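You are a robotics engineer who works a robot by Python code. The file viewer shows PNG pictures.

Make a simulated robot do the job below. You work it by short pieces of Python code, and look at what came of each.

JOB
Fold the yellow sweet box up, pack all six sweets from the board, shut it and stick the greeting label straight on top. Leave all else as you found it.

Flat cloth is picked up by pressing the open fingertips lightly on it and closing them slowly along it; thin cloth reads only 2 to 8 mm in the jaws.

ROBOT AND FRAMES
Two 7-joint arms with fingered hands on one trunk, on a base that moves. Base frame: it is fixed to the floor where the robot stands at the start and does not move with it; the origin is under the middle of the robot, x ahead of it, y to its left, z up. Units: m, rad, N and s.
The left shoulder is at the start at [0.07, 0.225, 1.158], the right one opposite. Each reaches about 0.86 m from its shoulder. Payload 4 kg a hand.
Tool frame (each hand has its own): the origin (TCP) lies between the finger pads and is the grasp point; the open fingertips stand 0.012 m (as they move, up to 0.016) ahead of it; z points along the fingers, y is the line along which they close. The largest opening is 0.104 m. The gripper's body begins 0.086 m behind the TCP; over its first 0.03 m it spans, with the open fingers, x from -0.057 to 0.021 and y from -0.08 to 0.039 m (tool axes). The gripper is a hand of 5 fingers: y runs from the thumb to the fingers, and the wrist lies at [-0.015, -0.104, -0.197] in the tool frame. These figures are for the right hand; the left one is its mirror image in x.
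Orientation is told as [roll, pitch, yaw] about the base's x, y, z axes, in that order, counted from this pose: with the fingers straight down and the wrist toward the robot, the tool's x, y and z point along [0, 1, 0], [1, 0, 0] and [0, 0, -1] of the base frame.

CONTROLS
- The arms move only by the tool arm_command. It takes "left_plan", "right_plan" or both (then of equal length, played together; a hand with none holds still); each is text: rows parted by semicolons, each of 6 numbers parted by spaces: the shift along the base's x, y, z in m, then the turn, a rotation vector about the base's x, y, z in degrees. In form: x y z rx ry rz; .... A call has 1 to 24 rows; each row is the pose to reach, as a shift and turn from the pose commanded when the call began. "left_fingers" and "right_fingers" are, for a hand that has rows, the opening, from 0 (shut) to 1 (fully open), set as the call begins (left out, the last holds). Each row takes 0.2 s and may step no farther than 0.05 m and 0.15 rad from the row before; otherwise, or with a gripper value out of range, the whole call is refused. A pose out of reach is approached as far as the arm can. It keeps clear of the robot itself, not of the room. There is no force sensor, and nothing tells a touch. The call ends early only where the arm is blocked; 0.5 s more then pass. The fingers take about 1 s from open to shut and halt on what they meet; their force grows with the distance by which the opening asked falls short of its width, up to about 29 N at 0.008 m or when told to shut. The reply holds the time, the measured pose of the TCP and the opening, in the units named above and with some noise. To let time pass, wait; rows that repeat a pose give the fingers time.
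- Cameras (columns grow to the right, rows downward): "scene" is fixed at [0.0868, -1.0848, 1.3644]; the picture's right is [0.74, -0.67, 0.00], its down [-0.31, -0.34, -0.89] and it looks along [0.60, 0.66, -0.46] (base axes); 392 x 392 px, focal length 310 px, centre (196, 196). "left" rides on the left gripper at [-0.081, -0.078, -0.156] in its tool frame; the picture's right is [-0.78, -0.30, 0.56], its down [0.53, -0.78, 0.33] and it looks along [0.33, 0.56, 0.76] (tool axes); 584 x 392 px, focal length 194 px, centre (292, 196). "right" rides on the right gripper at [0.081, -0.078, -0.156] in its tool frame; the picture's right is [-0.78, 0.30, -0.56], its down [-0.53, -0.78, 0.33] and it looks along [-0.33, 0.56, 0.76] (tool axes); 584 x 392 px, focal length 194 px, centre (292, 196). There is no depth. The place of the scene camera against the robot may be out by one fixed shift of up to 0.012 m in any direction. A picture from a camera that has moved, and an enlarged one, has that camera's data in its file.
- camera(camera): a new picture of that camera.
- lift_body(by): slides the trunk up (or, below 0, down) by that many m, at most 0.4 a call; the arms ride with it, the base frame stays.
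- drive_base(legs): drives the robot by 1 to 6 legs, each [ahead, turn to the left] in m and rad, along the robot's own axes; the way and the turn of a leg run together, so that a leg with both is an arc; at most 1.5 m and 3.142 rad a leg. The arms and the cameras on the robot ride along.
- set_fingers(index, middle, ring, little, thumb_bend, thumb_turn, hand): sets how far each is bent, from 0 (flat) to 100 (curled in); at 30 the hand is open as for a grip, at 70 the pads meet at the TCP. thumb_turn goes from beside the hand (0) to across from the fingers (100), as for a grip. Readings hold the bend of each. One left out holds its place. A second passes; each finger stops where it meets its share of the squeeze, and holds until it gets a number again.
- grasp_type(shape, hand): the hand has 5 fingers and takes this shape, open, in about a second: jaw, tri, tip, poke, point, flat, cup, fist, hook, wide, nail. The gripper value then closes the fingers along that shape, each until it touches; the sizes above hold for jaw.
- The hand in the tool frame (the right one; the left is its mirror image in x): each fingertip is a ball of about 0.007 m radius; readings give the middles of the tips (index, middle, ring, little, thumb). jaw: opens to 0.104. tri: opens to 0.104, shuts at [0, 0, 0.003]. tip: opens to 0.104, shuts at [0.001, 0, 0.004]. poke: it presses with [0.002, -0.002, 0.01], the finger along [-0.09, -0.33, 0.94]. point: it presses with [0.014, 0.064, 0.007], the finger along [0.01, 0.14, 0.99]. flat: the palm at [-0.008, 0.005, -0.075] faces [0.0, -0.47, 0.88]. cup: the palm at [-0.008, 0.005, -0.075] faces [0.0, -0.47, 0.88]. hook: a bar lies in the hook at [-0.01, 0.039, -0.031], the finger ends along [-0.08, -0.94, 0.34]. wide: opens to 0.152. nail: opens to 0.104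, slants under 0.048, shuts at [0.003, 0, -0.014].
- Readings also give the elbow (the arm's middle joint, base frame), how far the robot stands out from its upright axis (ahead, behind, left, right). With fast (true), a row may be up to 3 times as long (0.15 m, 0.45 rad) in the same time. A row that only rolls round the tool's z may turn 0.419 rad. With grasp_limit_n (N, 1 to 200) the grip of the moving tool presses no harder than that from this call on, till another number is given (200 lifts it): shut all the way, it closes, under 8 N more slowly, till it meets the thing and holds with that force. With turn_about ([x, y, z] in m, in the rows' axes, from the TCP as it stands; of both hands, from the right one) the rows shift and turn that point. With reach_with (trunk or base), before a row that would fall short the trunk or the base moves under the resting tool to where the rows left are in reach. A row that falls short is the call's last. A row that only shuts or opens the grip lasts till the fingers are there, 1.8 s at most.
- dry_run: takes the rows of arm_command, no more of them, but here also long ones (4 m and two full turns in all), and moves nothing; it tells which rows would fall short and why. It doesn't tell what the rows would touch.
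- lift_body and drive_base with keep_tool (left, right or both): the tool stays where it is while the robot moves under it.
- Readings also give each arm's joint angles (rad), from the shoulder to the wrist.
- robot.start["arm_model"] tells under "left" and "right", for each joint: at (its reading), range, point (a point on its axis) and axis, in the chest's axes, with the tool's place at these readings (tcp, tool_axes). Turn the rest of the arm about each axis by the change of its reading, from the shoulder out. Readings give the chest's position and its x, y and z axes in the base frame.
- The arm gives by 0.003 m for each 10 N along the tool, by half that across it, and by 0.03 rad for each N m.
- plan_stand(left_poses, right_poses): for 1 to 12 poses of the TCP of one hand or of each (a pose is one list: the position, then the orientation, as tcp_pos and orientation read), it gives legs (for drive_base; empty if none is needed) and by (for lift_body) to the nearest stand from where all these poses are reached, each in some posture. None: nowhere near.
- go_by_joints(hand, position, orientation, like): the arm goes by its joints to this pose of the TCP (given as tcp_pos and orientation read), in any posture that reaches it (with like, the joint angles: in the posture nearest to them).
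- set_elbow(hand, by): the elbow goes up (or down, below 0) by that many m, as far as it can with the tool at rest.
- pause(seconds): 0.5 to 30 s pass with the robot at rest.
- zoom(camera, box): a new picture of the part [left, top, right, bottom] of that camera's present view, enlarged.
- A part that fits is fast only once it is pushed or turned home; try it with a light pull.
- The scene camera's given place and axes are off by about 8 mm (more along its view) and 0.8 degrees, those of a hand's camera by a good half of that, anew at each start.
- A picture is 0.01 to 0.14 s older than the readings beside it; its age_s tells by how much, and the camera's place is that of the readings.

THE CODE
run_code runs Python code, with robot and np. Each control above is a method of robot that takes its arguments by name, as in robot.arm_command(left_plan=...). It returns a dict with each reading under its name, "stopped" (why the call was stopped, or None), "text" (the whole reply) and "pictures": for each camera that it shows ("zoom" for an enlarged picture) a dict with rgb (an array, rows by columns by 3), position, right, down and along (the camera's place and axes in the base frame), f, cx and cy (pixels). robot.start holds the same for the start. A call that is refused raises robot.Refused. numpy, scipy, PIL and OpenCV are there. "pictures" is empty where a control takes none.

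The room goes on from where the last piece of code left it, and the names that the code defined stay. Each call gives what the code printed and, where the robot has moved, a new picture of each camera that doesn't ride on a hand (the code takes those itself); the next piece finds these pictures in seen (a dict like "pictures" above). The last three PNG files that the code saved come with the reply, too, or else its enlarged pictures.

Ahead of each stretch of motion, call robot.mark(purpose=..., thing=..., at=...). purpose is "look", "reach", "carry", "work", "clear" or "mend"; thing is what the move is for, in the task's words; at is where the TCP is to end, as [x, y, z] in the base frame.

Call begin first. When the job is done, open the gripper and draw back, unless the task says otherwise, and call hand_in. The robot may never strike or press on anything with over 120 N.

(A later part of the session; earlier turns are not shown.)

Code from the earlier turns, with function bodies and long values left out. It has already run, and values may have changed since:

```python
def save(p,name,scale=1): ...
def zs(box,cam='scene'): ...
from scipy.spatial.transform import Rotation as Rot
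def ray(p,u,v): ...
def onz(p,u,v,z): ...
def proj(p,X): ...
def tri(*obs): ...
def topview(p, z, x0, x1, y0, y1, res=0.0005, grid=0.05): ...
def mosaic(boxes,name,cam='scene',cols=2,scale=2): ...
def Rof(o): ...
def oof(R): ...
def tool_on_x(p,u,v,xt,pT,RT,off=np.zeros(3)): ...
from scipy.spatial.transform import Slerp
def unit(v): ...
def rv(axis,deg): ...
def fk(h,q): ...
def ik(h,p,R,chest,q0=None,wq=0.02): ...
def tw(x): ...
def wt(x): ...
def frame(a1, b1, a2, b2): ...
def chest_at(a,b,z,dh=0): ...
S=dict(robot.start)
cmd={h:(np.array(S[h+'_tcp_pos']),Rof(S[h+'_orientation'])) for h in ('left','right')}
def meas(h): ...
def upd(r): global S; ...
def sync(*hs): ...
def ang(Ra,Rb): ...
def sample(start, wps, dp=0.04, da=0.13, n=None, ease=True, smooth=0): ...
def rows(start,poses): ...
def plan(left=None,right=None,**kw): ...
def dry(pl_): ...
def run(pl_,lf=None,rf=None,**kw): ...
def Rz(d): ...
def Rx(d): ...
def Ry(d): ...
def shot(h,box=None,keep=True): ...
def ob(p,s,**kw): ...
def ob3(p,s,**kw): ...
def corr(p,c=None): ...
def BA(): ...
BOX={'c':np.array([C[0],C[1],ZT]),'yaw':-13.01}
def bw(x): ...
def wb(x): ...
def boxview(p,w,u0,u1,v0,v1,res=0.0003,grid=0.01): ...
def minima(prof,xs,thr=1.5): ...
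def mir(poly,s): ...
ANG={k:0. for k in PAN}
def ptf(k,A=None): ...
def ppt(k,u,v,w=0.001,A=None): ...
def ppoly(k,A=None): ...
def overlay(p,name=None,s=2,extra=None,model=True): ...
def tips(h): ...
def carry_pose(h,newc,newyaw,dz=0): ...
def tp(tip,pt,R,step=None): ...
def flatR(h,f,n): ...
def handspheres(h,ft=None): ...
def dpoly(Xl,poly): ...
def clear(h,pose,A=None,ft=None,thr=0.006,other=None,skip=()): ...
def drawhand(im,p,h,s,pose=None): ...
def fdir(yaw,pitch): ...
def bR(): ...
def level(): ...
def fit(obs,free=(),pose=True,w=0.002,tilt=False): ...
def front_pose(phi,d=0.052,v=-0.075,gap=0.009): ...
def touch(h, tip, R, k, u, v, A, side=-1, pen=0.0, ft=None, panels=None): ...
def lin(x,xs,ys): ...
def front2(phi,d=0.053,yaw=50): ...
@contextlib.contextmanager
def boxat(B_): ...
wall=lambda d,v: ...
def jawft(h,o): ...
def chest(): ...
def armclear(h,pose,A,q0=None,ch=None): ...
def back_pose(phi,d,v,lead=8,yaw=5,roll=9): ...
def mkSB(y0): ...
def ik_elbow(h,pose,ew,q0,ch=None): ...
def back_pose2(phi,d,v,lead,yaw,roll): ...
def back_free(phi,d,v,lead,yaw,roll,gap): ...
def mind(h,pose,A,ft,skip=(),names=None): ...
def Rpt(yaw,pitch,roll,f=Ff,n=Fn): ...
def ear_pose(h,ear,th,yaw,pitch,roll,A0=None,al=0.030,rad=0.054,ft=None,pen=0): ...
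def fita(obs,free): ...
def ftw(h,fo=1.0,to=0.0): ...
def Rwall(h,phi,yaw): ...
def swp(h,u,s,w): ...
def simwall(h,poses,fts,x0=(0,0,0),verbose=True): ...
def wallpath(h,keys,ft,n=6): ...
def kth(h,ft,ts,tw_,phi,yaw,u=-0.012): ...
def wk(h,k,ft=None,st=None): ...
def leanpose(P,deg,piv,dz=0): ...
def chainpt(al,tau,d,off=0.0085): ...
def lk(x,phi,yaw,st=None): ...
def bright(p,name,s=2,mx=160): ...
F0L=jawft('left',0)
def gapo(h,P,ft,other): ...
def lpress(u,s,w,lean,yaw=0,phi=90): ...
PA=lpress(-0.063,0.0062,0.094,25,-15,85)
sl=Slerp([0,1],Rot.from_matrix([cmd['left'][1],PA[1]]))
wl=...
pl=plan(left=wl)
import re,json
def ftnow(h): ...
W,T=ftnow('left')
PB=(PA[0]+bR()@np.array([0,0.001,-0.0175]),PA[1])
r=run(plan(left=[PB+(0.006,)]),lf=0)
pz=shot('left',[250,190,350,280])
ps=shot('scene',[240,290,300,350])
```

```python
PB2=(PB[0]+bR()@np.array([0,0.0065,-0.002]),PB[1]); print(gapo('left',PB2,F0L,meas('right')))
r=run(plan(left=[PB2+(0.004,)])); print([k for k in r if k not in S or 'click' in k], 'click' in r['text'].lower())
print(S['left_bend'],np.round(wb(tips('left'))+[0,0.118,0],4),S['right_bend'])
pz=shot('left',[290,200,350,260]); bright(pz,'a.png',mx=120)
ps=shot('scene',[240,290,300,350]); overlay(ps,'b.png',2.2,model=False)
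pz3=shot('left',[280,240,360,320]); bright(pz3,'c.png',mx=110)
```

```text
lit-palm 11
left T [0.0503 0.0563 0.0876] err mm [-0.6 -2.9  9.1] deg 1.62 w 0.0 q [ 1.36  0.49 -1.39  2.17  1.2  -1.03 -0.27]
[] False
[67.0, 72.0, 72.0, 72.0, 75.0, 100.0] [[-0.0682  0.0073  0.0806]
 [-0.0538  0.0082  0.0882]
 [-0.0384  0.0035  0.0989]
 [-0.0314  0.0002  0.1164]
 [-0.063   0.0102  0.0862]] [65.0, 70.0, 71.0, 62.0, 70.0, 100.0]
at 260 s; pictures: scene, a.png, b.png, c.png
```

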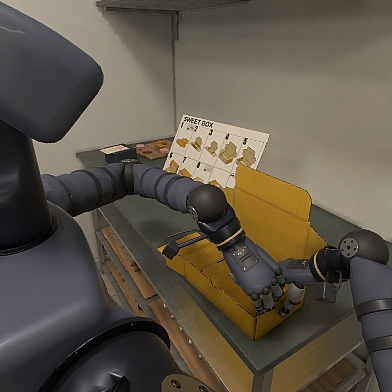

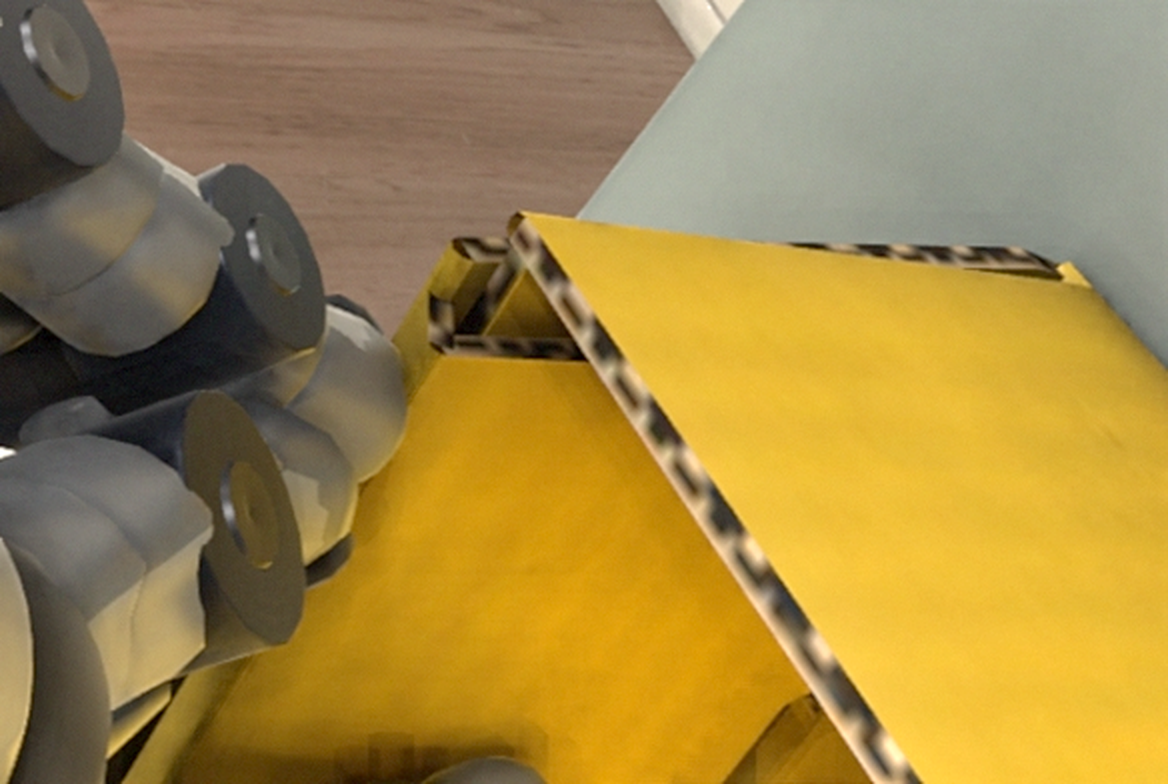

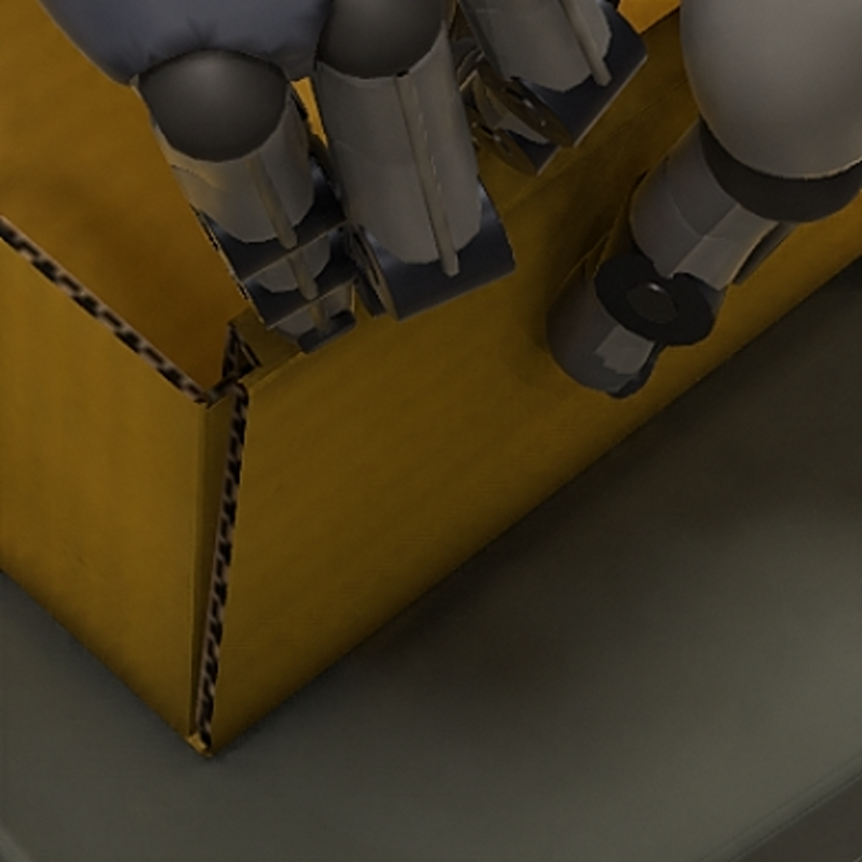

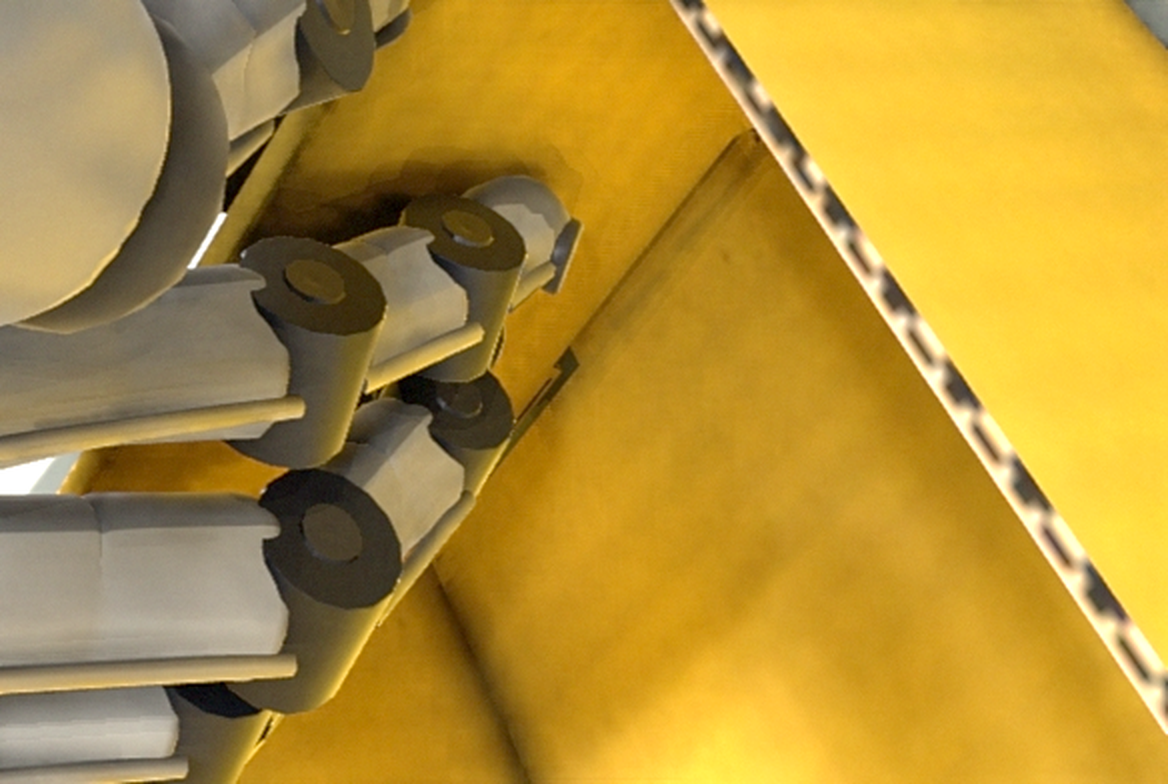

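```python
ps=shot('scene',[110,150,372,392]); pl_=shot('left'); pr=shot('right')
z1=shot('left',[300,262,340,302]); bright(z1,'a.png',mx=90,s=2.2)
overlay(ps,'b.png',2.8); overlay(pr,'c.png',2)
```

```text
at 260 s; pictures: a.png, b.png, c.png
```

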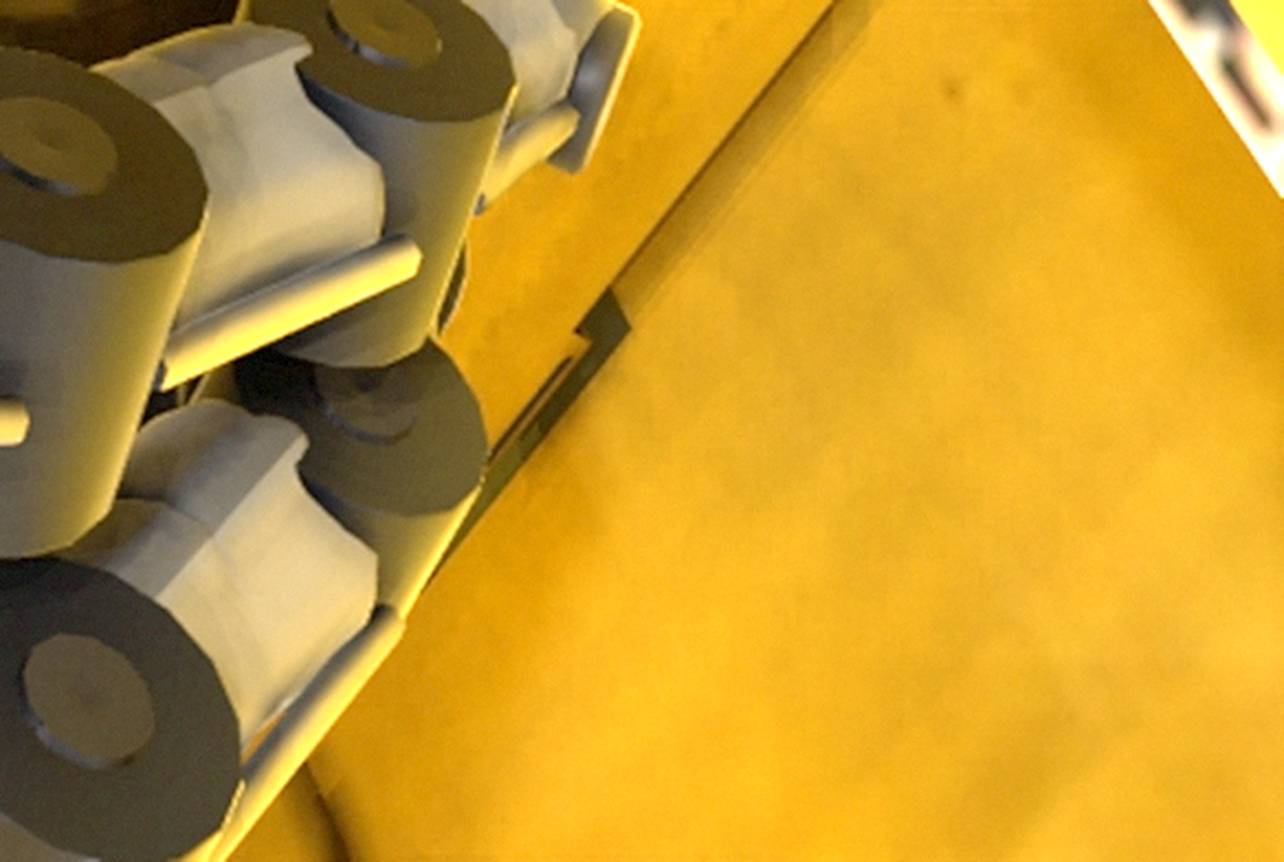

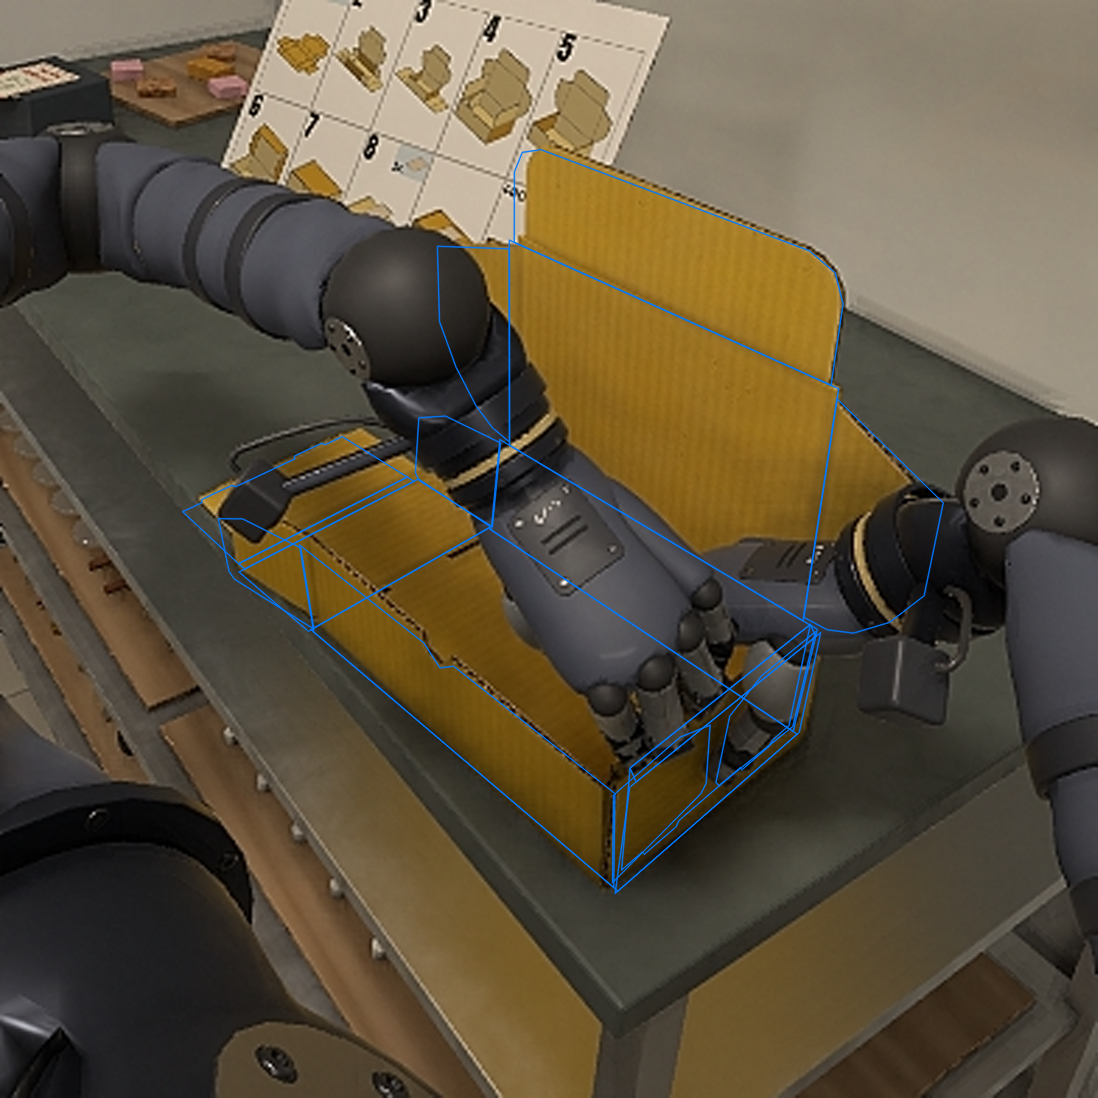

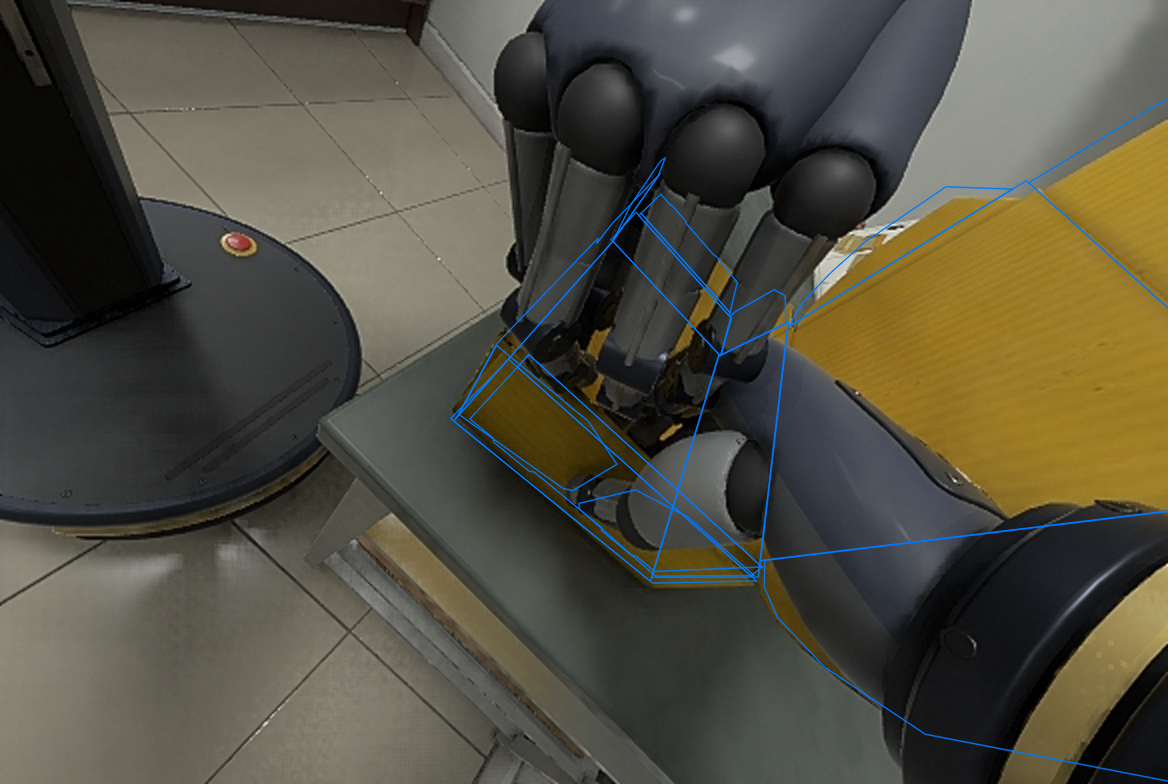

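```python
BOX['yaw']-=2.5
fit([(ps,2.8,{'lidRf':(838,385),'lidLf':(518,236),'inLb':(363,428),'inLf':(198,499),'cutFR':(606,886),'notch':(444,661),'frontR':(609,785)}),
     (pr,2,{'lidLf':(1037,190),'cutFR':(456,412),'cutBR':(651,585)}),(pl_,1,{'frontR':(290+518/19.47,200+216/19.47),'outRf':(290+456/19.47,200+245/19.47),'cutFR':(290+1080/19.47,200+270/19.47)})],free=['back','lid','front'],tilt=False)
ANG.update(topR=62,inR=119)
FC=np.array(S['left_fingertips'])
Rp=lpress(0,0,0,30,-10,85)[1]
PP1=touch('left',FC[1],Rp,'front',-0.076-0.052,-0.085,{**ANG,'front':91},-1,0,FC)
PP0=touch('left',FC[1],Rp,'front',-0.076-0.052,-0.085,{**ANG,'front':77},-1,0,FC)
for P in (PP0,PP1): print(np.round(wb(P[0]+FC@P[1].T),3),clear('left',P,{**ANG,'front':91} if P is PP1 else ANG,FC,thr=0.008,other=meas('right')),armclear('left',P,ANG))
```

```text
box in table [0.0996 0.1716 0.    ] yaw rel 6.09 tilt [0. 0. 0.] {'back': 93.1, 'lid': -0.4, 'front': 81.8} res mm [('lidRf', 3.9), ('lidLf', 1.9), ('inLb', 2.1), ('inLf', 1.2), ('cutFR', 0.6), ('notch', 1.4), ('frontR', 2.6), ('lidLf', 0.9), ('cutFR', 1.8), ('cutBR', 0.3), ('frontR', 4.6), ('outRf', 8.0), ('cutFR', 16.2)]
[[-0.134 -0.087  0.036]
 [-0.12  -0.085  0.044]
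 [-0.105 -0.088  0.056]
 [-0.099 -0.091  0.074]
 [-0.129 -0.084  0.041]] lit-front 5 (array([ 1.17,  0.57, -1.46,  2.45,  0.79, -1.11, -0.07]), np.float64(0.0), array([-0.07,  0.49,  0.17]), (np.float64(0.106), 'earFL'))
[[-0.112 -0.087  0.045]
 [-0.098 -0.085  0.053]
 [-0.083 -0.088  0.065]
 [-0.077 -0.091  0.083]
 [-0.107 -0.084  0.051]] ring-front 0 (array([ 1.22,  0.58, -1.44,  2.39,  0.88, -1.07, -0.12]), np.float64(0.0), array([-0.07,  0.49,  0.19]), (np.float64(0.112), 'earFL'))
at 260 s; pictures: none, as the robot has not moved
```

```python
k_=1168/(60*584/392); x0=320-30*584/392
fit([(ps,2.8,{'lidRf':(838,385),'lidLf':(518,236),'inLb':(363,428),'inLf':(198,499),'cutFR':(606,886),'notch':(444,661),'frontR':(609,785)}),
     (pr,2,{'lidLf':(1037,190),'cutFR':(456,412),'cutBR':(651,585)}),(pl_,1,{'frontR':(x0+518/k_,200+216/k_),'outRf':(x0+456/k_,200+245/k_),'cutFR':(x0+1080/k_,200+270/k_)})],free=['lid','front'],tilt=False)
ANG.update(back=88,lid=7)
Rp=lpress(0,0,0,30,-10,85)[1]
PP1=touch('left',FC[1],Rp,'front',-0.076-0.046,-0.085,{**ANG,'front':91.5},-1,0,FC)
PP0=touch('left',FC[1],Rp,'front',-0.076-0.048,-0.085,{**ANG,'front':77},-1,0,FC)
up=(cmd['left'][0]+bR()@[-0.008,0,0.018],cmd['left'][1]); ov=(np.r_[PP0[0][:2]+(bR()@[0.012,-0.008,0])[:2],up[0][2]-0.008],Rp)
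pl=plan(left=[up+(0.02,),ov+(0.03,),PP0+(0.025,),PP1+(0.01,)])
for i,P in enumerate(pl['left']): print(i,np.round(wb(P[0]+P[1]@FC[0]),3),clear('left',P,ANG,FC,thr=0.005,other=meas('right')))
r=dry(pl)
```

```text
box in table [0.0999 0.1722 0.    ] yaw rel 6.09 tilt [0. 0. 0.] {'lid': -0.4, 'front': 82.8} res mm [('lidRf', 3.4), ('lidLf', 1.6), ('inLb', 1.9), ('inLf', 0.9), ('cutFR', 0.6), ('notch', 1.3), ('frontR', 1.3), ('lidLf', 0.9), ('cutFR', 1.6), ('cutBR', 0.3), ('frontR', 0.8), ('outRf', 1.8), ('cutFR', 1.2)]
0 [-0.07 -0.11  0.08] ind-earFR 3, ind-outR 3, ind-topR -3, ind-inR -3, lit-OTHER palm 2
1 [-0.088 -0.106  0.087] lit-OTHER palm 12
2 [-0.116 -0.097  0.082] 
3 [-0.127 -0.092  0.063] 
4 [-0.133 -0.088  0.039] 
5 [-0.129 -0.087  0.034] lit-front 1
6 [-0.12  -0.087  0.037] lit-front -4
7 [-0.115 -0.087  0.039] ring-front -5
dry(8 rows): every row is in reach
left fingertips at the last pose, as now bent (base frame): [[0.418, -0.815, 0.859], [0.431, -0.813, 0.868], [0.446, -0.818, 0.88], [0.452, -0.821, 0.898], [0.423, -0.811, 0.865]]
at 260 s; pictures: scene
```

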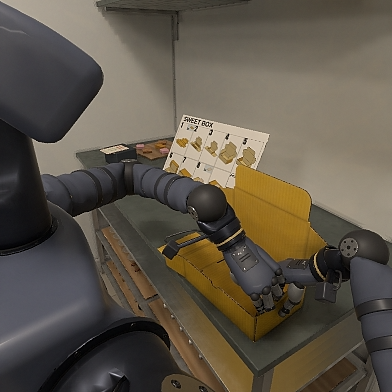

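```python
robot.mark(purpose='work',thing='front wall of the sweet box',at=PP1[0].tolist())
run(pl); ANG['front']=91; print(S['left_bend'],np.round(wb(tips('left')),4),S['right_bend'])
ps=shot('scene',[110,150,372,392]); pr=shot('right',[200,130,340,260]); pl_=shot('left')
overlay(ps,'a.png',2.8); overlay(pr,'b.png',2); overlay(pl_,'c.png',2)
```

```text
left T [-0.0032  0.079   0.0459] err mm [-2.5  1.5 -0.5] deg 0.3 w 0.0 q [ 1.25  0.59 -1.49  2.41  0.84 -1.05 -0.08]
[70.0, 72.0, 71.0, 72.0, 75.0, 100.0] [[-0.1161 -0.0845  0.0387]
 [-0.1018 -0.0857  0.0484]
 [-0.0894 -0.0904  0.0598]
 [-0.0869 -0.0928  0.0754]
 [-0.1123 -0.0846  0.0472]] [65.0, 71.0, 72.0, 62.0, 69.0, 100.0]
at 262 s; pictures: scene, a.png, b.png, c.png
```

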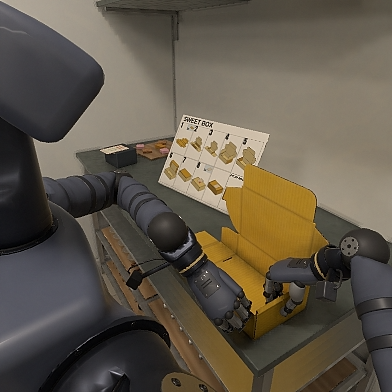

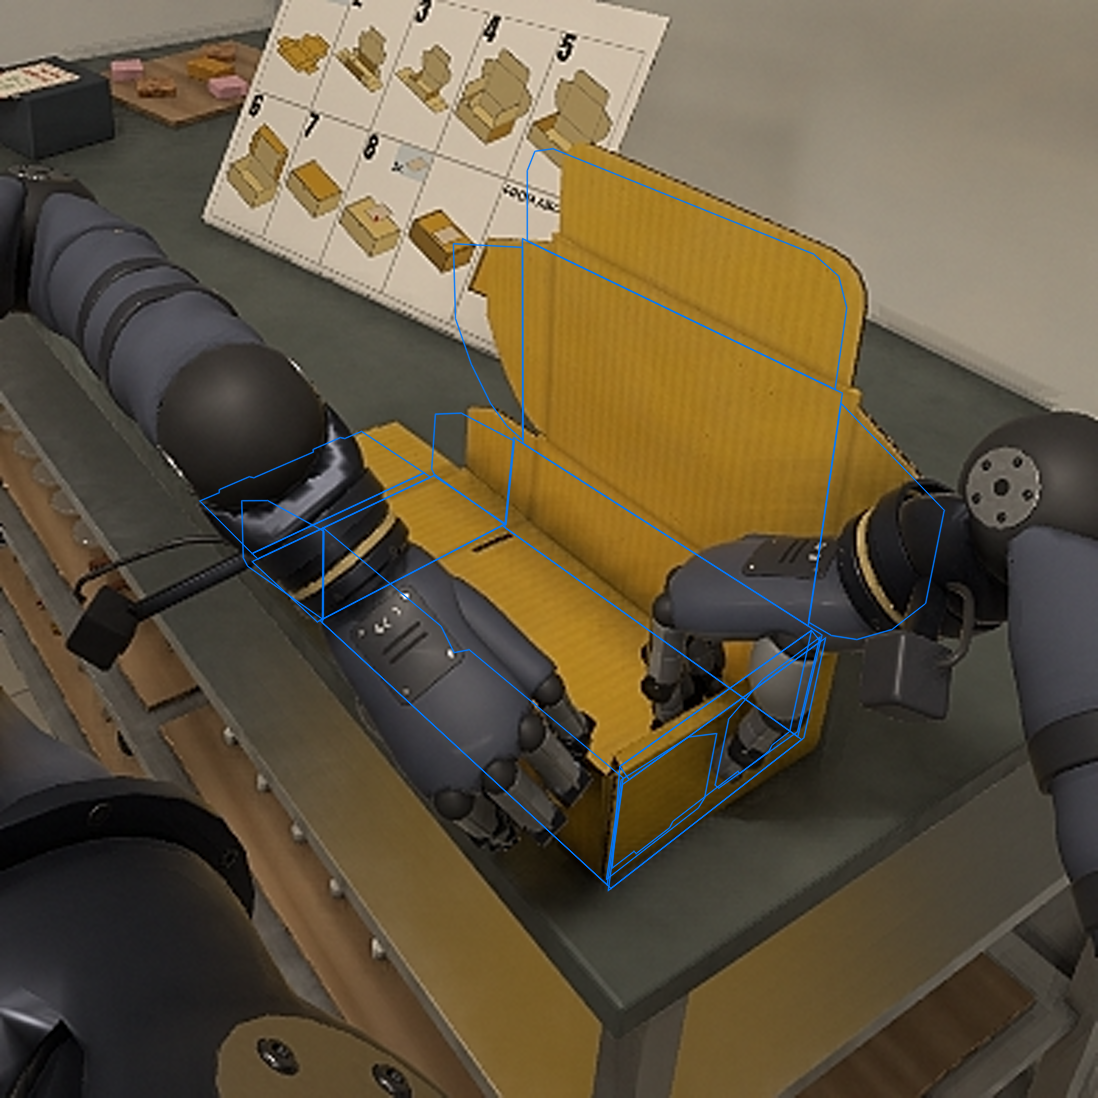

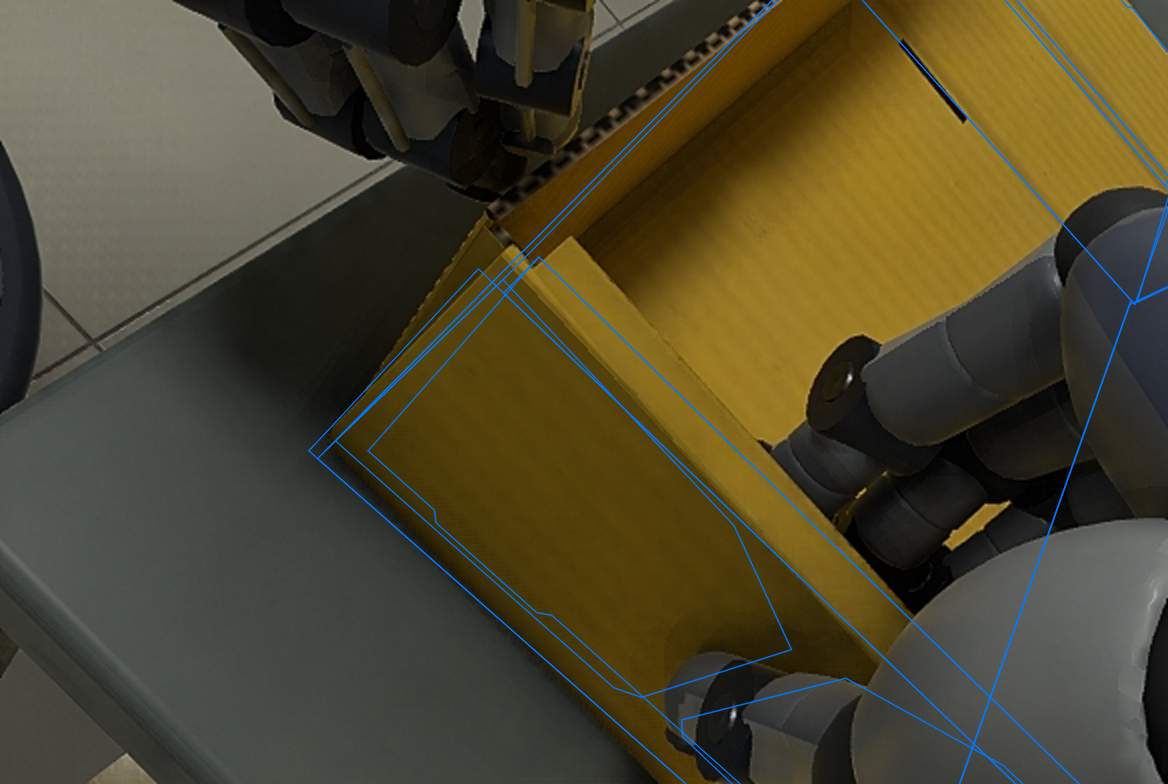

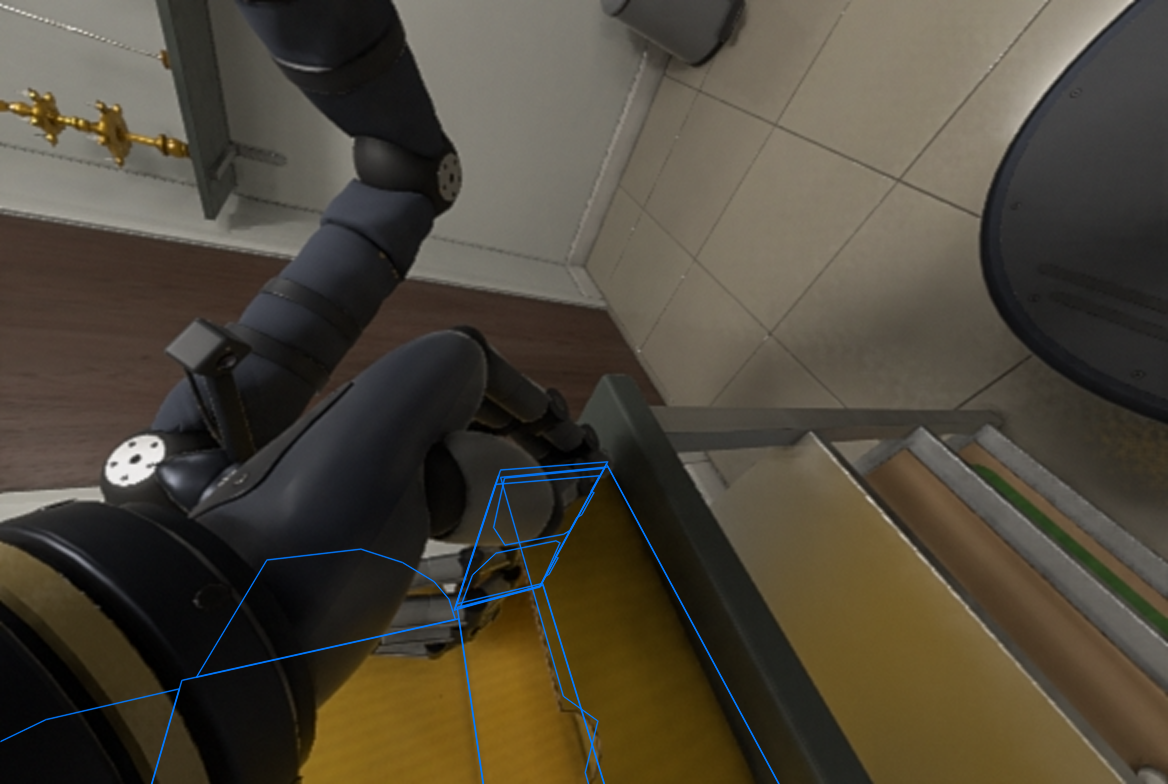

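```python
BOX['yaw']-=4; ANG['front']=83
fit([(ps,2.8,{'lidRf':(859,392),'lidLf':(553,236),'inLb':(398,423),'cutFR':(609,885),'slotLb':(491,544),'earBL':(469,409),'flapL':(486,239),'cutLidL':(542,435),'frontR':(609,776)}),
     (pr,2,{'cutFR':(333,442),'frontR':(488,211),'outRf':(513,247),'slotLf':(934,80)})],free=['back','lid','front','earBL','flapL'],tilt=False)
print(np.round(wb(tips('right'))+[0,0.118,0],4), np.round(wb(tips('left')),4))
print(np.round(bR().T@meas('right')[1],3))
overlay(ps,'a.png',2.8); overlay(pr,'b.png',2)
```

```text
box in table [0.1094 0.1707 0.    ] yaw rel 2.17 tilt [0. 0. 0.] {'back': 90.3, 'lid': 2.7, 'front': 84.1, 'earBL': -1.0, 'flapL': 0.1} res mm [('lidRf', 1.2), ('lidLf', 1.8), ('inLb', 1.7), ('cutFR', 4.1), ('slotLb', 1.7), ('earBL', 1.2), ('flapL', 0.5), ('cutLidL', 2.3), ('frontR', 1.7), ('cutFR', 1.2), ('frontR', 2.8), ('outRf', 1.6), ('slotLf', 2.4)]
[[-0.0188  0.0134  0.0448]
 [ 0.0009  0.0133  0.0466]
 [ 0.0157  0.0161  0.0524]
 [ 0.0245  0.0355  0.0638]
 [-0.0061 -0.006   0.0456]] [[-0.1195 -0.0904  0.0387]
 [-0.1052 -0.0905  0.0484]
 [-0.0925 -0.0944  0.0598]
 [-0.0898 -0.0967  0.0754]
 [-0.1157 -0.0902  0.0472]]
[[-0.959 -0.285 -0.011]
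 [-0.285  0.957  0.049]
 [-0.003  0.05  -0.999]]
at 262 s; pictures: a.png, b.png
```

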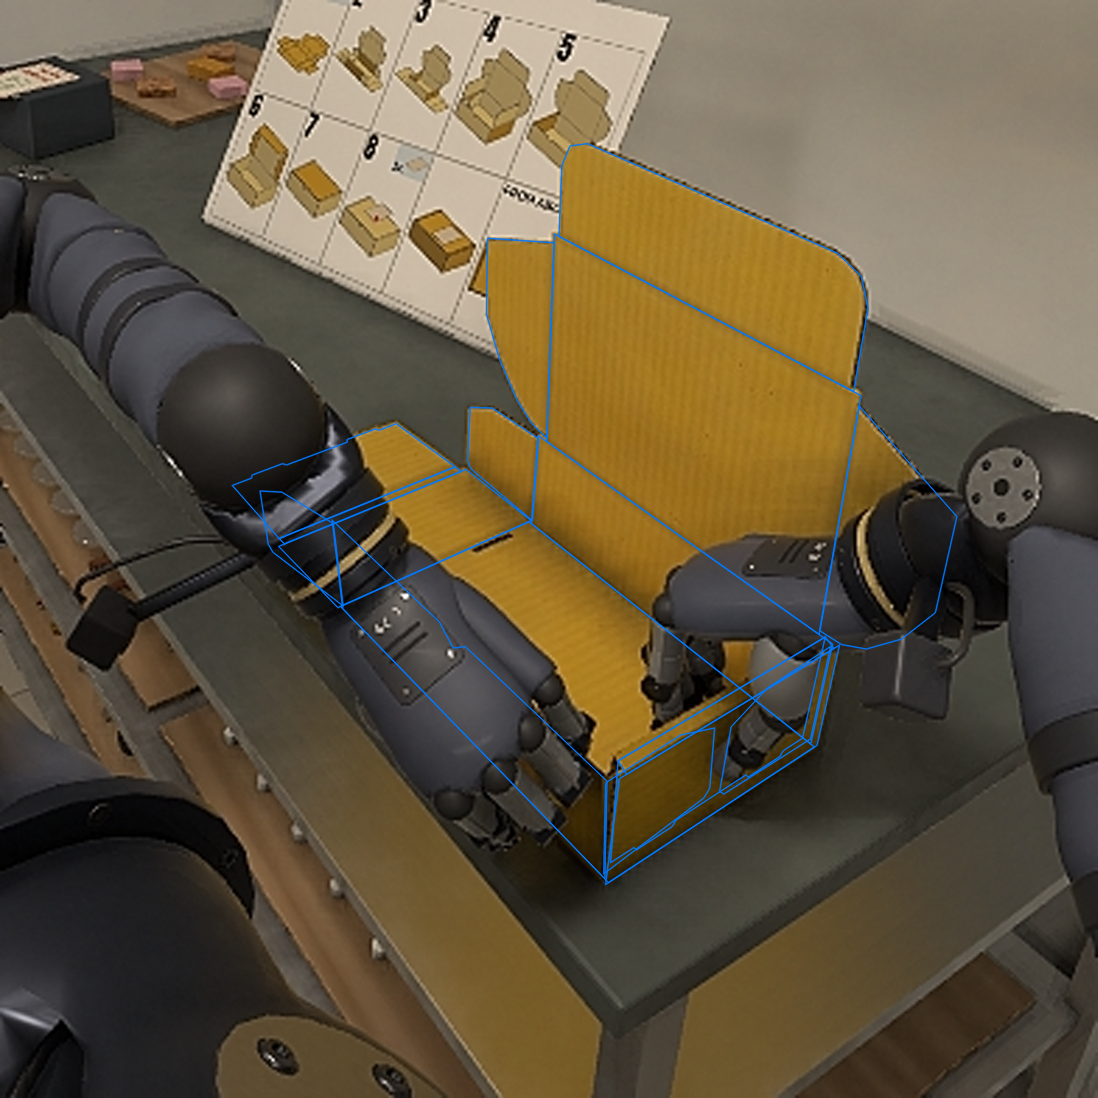

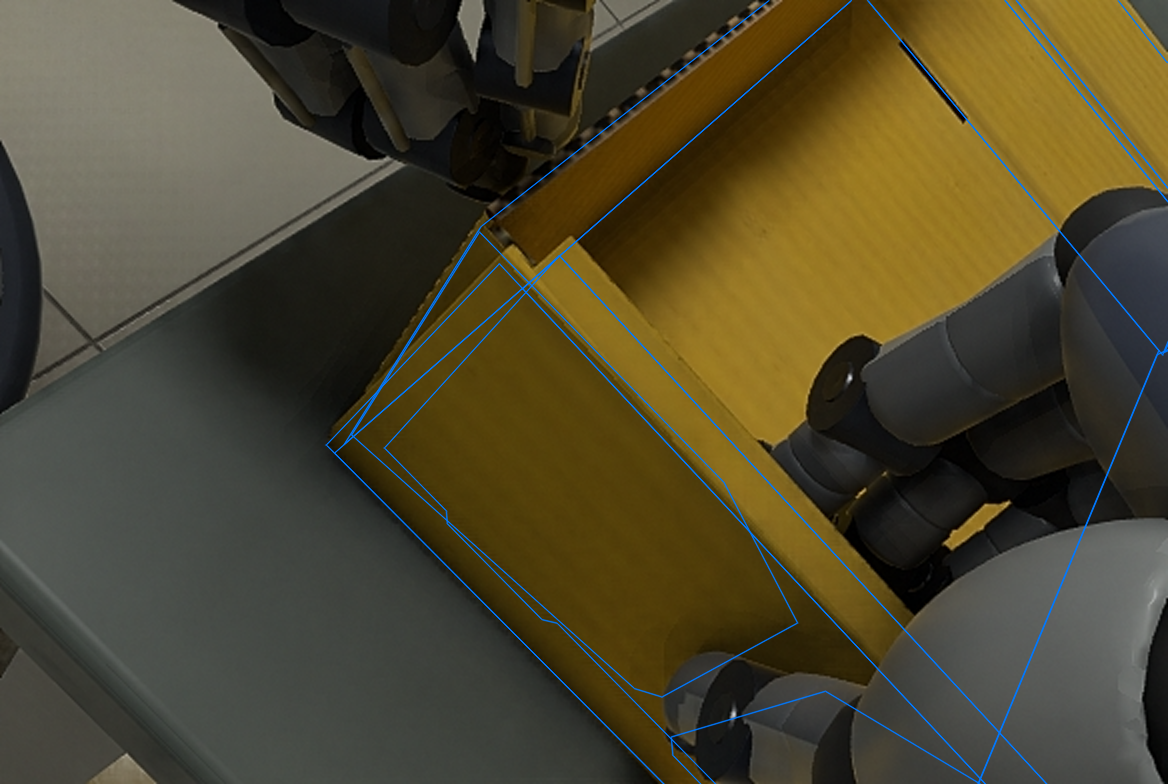

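```python
T_=tips('right'); pv=(T_[0]+T_[1]+2*T_[4])/4
Rd=Rz(-8)@rv(bR()@np.array([-1.,0,0]),3); P=cmd['right']; err=meas('right')[0]-P[0]
PD=(pv+Rd@(P[0]-pv)+[0,0,-0.0405],Rd@P[1]); print(np.round(wb(PD[0]+err+np.array(S['right_fingertips'])@PD[1].T)+[0,0.118,0],4),clear('right',PD,ANG,thr=0.004,other=meas('left')))
pl=plan(right=[PD+(0.012,)]); r=dry(pl)
if 'fall short' not in r['text']:
    robot.mark(purpose='work',thing='right inner wall of the sweet box',at=PD[0].tolist())
    run(pl); print(S['right_bend'],np.round(wb(tips('right'))+[0,0.118,0],4))
    ps=shot('scene',[110,150,372,392]); pr=shot('right',[200,130,340,260]); pz=shot('scene',[235,290,295,350])
    overlay(ps,'a.png',2.8); overlay(pr,'b.png',2); overlay(pz,'c.png',2,model=False)
```

```text
[[-0.0176  0.0149  0.0039]
 [ 0.0018  0.0124  0.0057]
 [ 0.0169  0.0135  0.0113]
 [ 0.0282  0.0321  0.0218]
 [-0.0076 -0.0059  0.0057]] ind-base -8, ring-earBR 0, thumb-outR -1, mid-inR -1, ind-TABLE -7
dry(5 rows): every row is in reach
right fingertips at the last pose, as now bent (base frame): [[0.514, -0.84, 0.823], [0.533, -0.845, 0.824], [0.548, -0.846, 0.83], [0.563, -0.83, 0.84], [0.521, -0.862, 0.824]]
right T [0.1015 0.0583 0.0141] err mm [-0.3  2.4  8.2] deg 0.73 w 0.0063 q [ 0.8   0.56 -0.77  1.86  1.42 -1.48 -0.63]
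[69.0, 71.0, 72.0, 62.0, 68.0, 100.0] [[-0.0198  0.0141  0.0106]
 [-0.0009  0.0139  0.0124]
 [ 0.0142  0.0141  0.0165]
 [ 0.0257  0.0325  0.0272]
 [-0.0117 -0.0055  0.0107]]
at 264 s; pictures: scene, a.png, b.png, c.png
```

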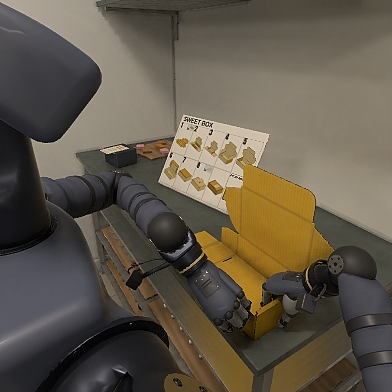

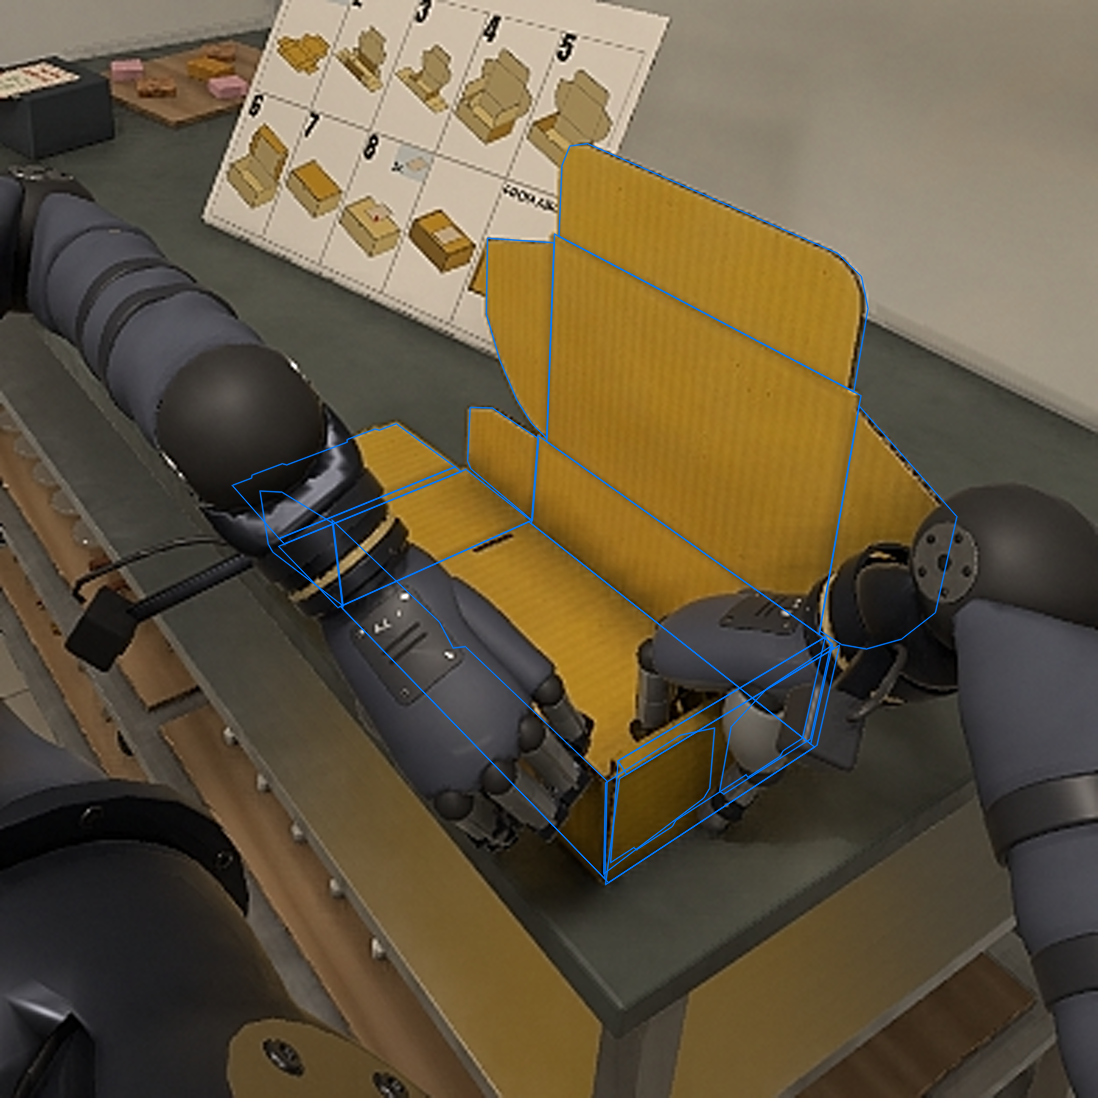

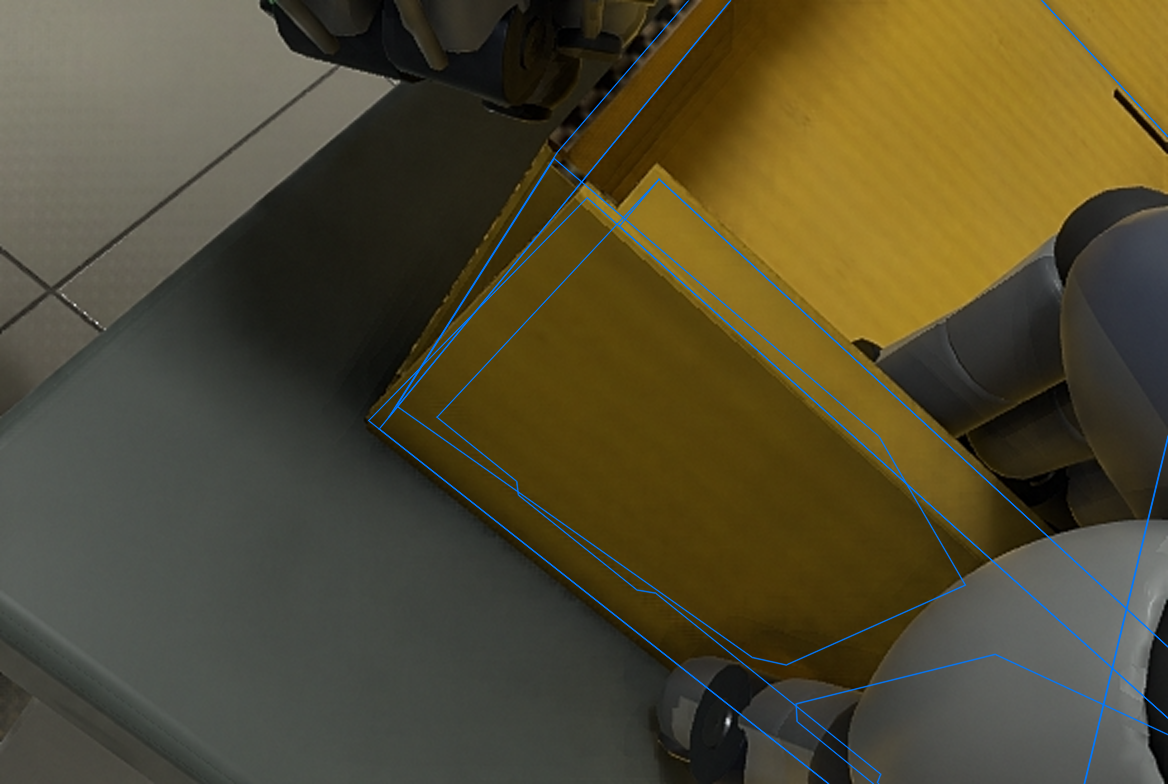

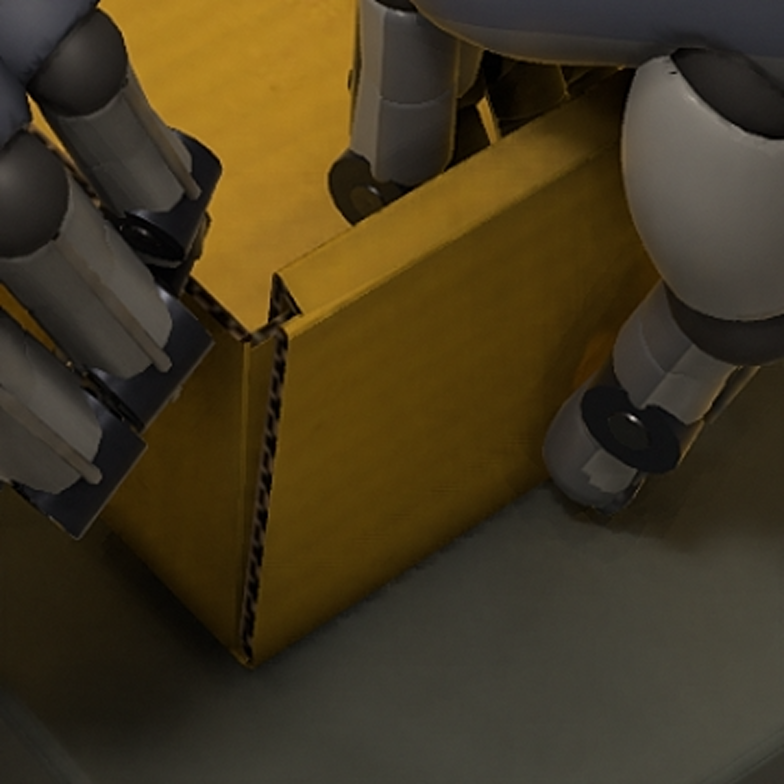

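```python
PP2=(cmd['left'][0]+bR()@np.array([0.0115,-0.004,-0.002]),cmd['left'][1]); print(clear('left',PP2,{**ANG,'front':91},thr=0.004,other=meas('right')))
robot.mark(purpose='work',thing='front wall of the sweet box',at=PP2[0].tolist())
run(plan(left=[PP2+(0.006,)])); print(S['left_bend'],np.round(wb(tips('left')),4),S['right_bend'])
ANG['front']=90
ps=shot('scene',[110,150,372,392]); pr=shot('right',[200,130,340,260]); pz=shot('scene',[235,290,295,350])
overlay(ps,'a.png',2.8); overlay(pr,'b.png',2); overlay(pz,'c.png',2,model=False)
```

```text
lit-front -6, ring-earFR 3, ring-outR 2, lit-topR -0, lit-inR -0
left T [0.0045 0.0745 0.0449] err mm [-6.4  0.5  0.5] deg 0.54 w 0.0 q [ 1.25  0.58 -1.49  2.38  0.84 -1.03 -0.1 ]
[70.0, 72.0, 71.0, 73.0, 76.0, 100.0] [[-0.1119 -0.0952  0.0377]
 [-0.0966 -0.0945  0.0485]
 [-0.0858 -0.098   0.0578]
 [-0.0832 -0.0978  0.0756]
 [-0.108  -0.0949  0.0473]] [69.0, 71.0, 72.0, 62.0, 69.0, 100.0]
at 265 s; pictures: scene, a.png, b.png, c.png
```

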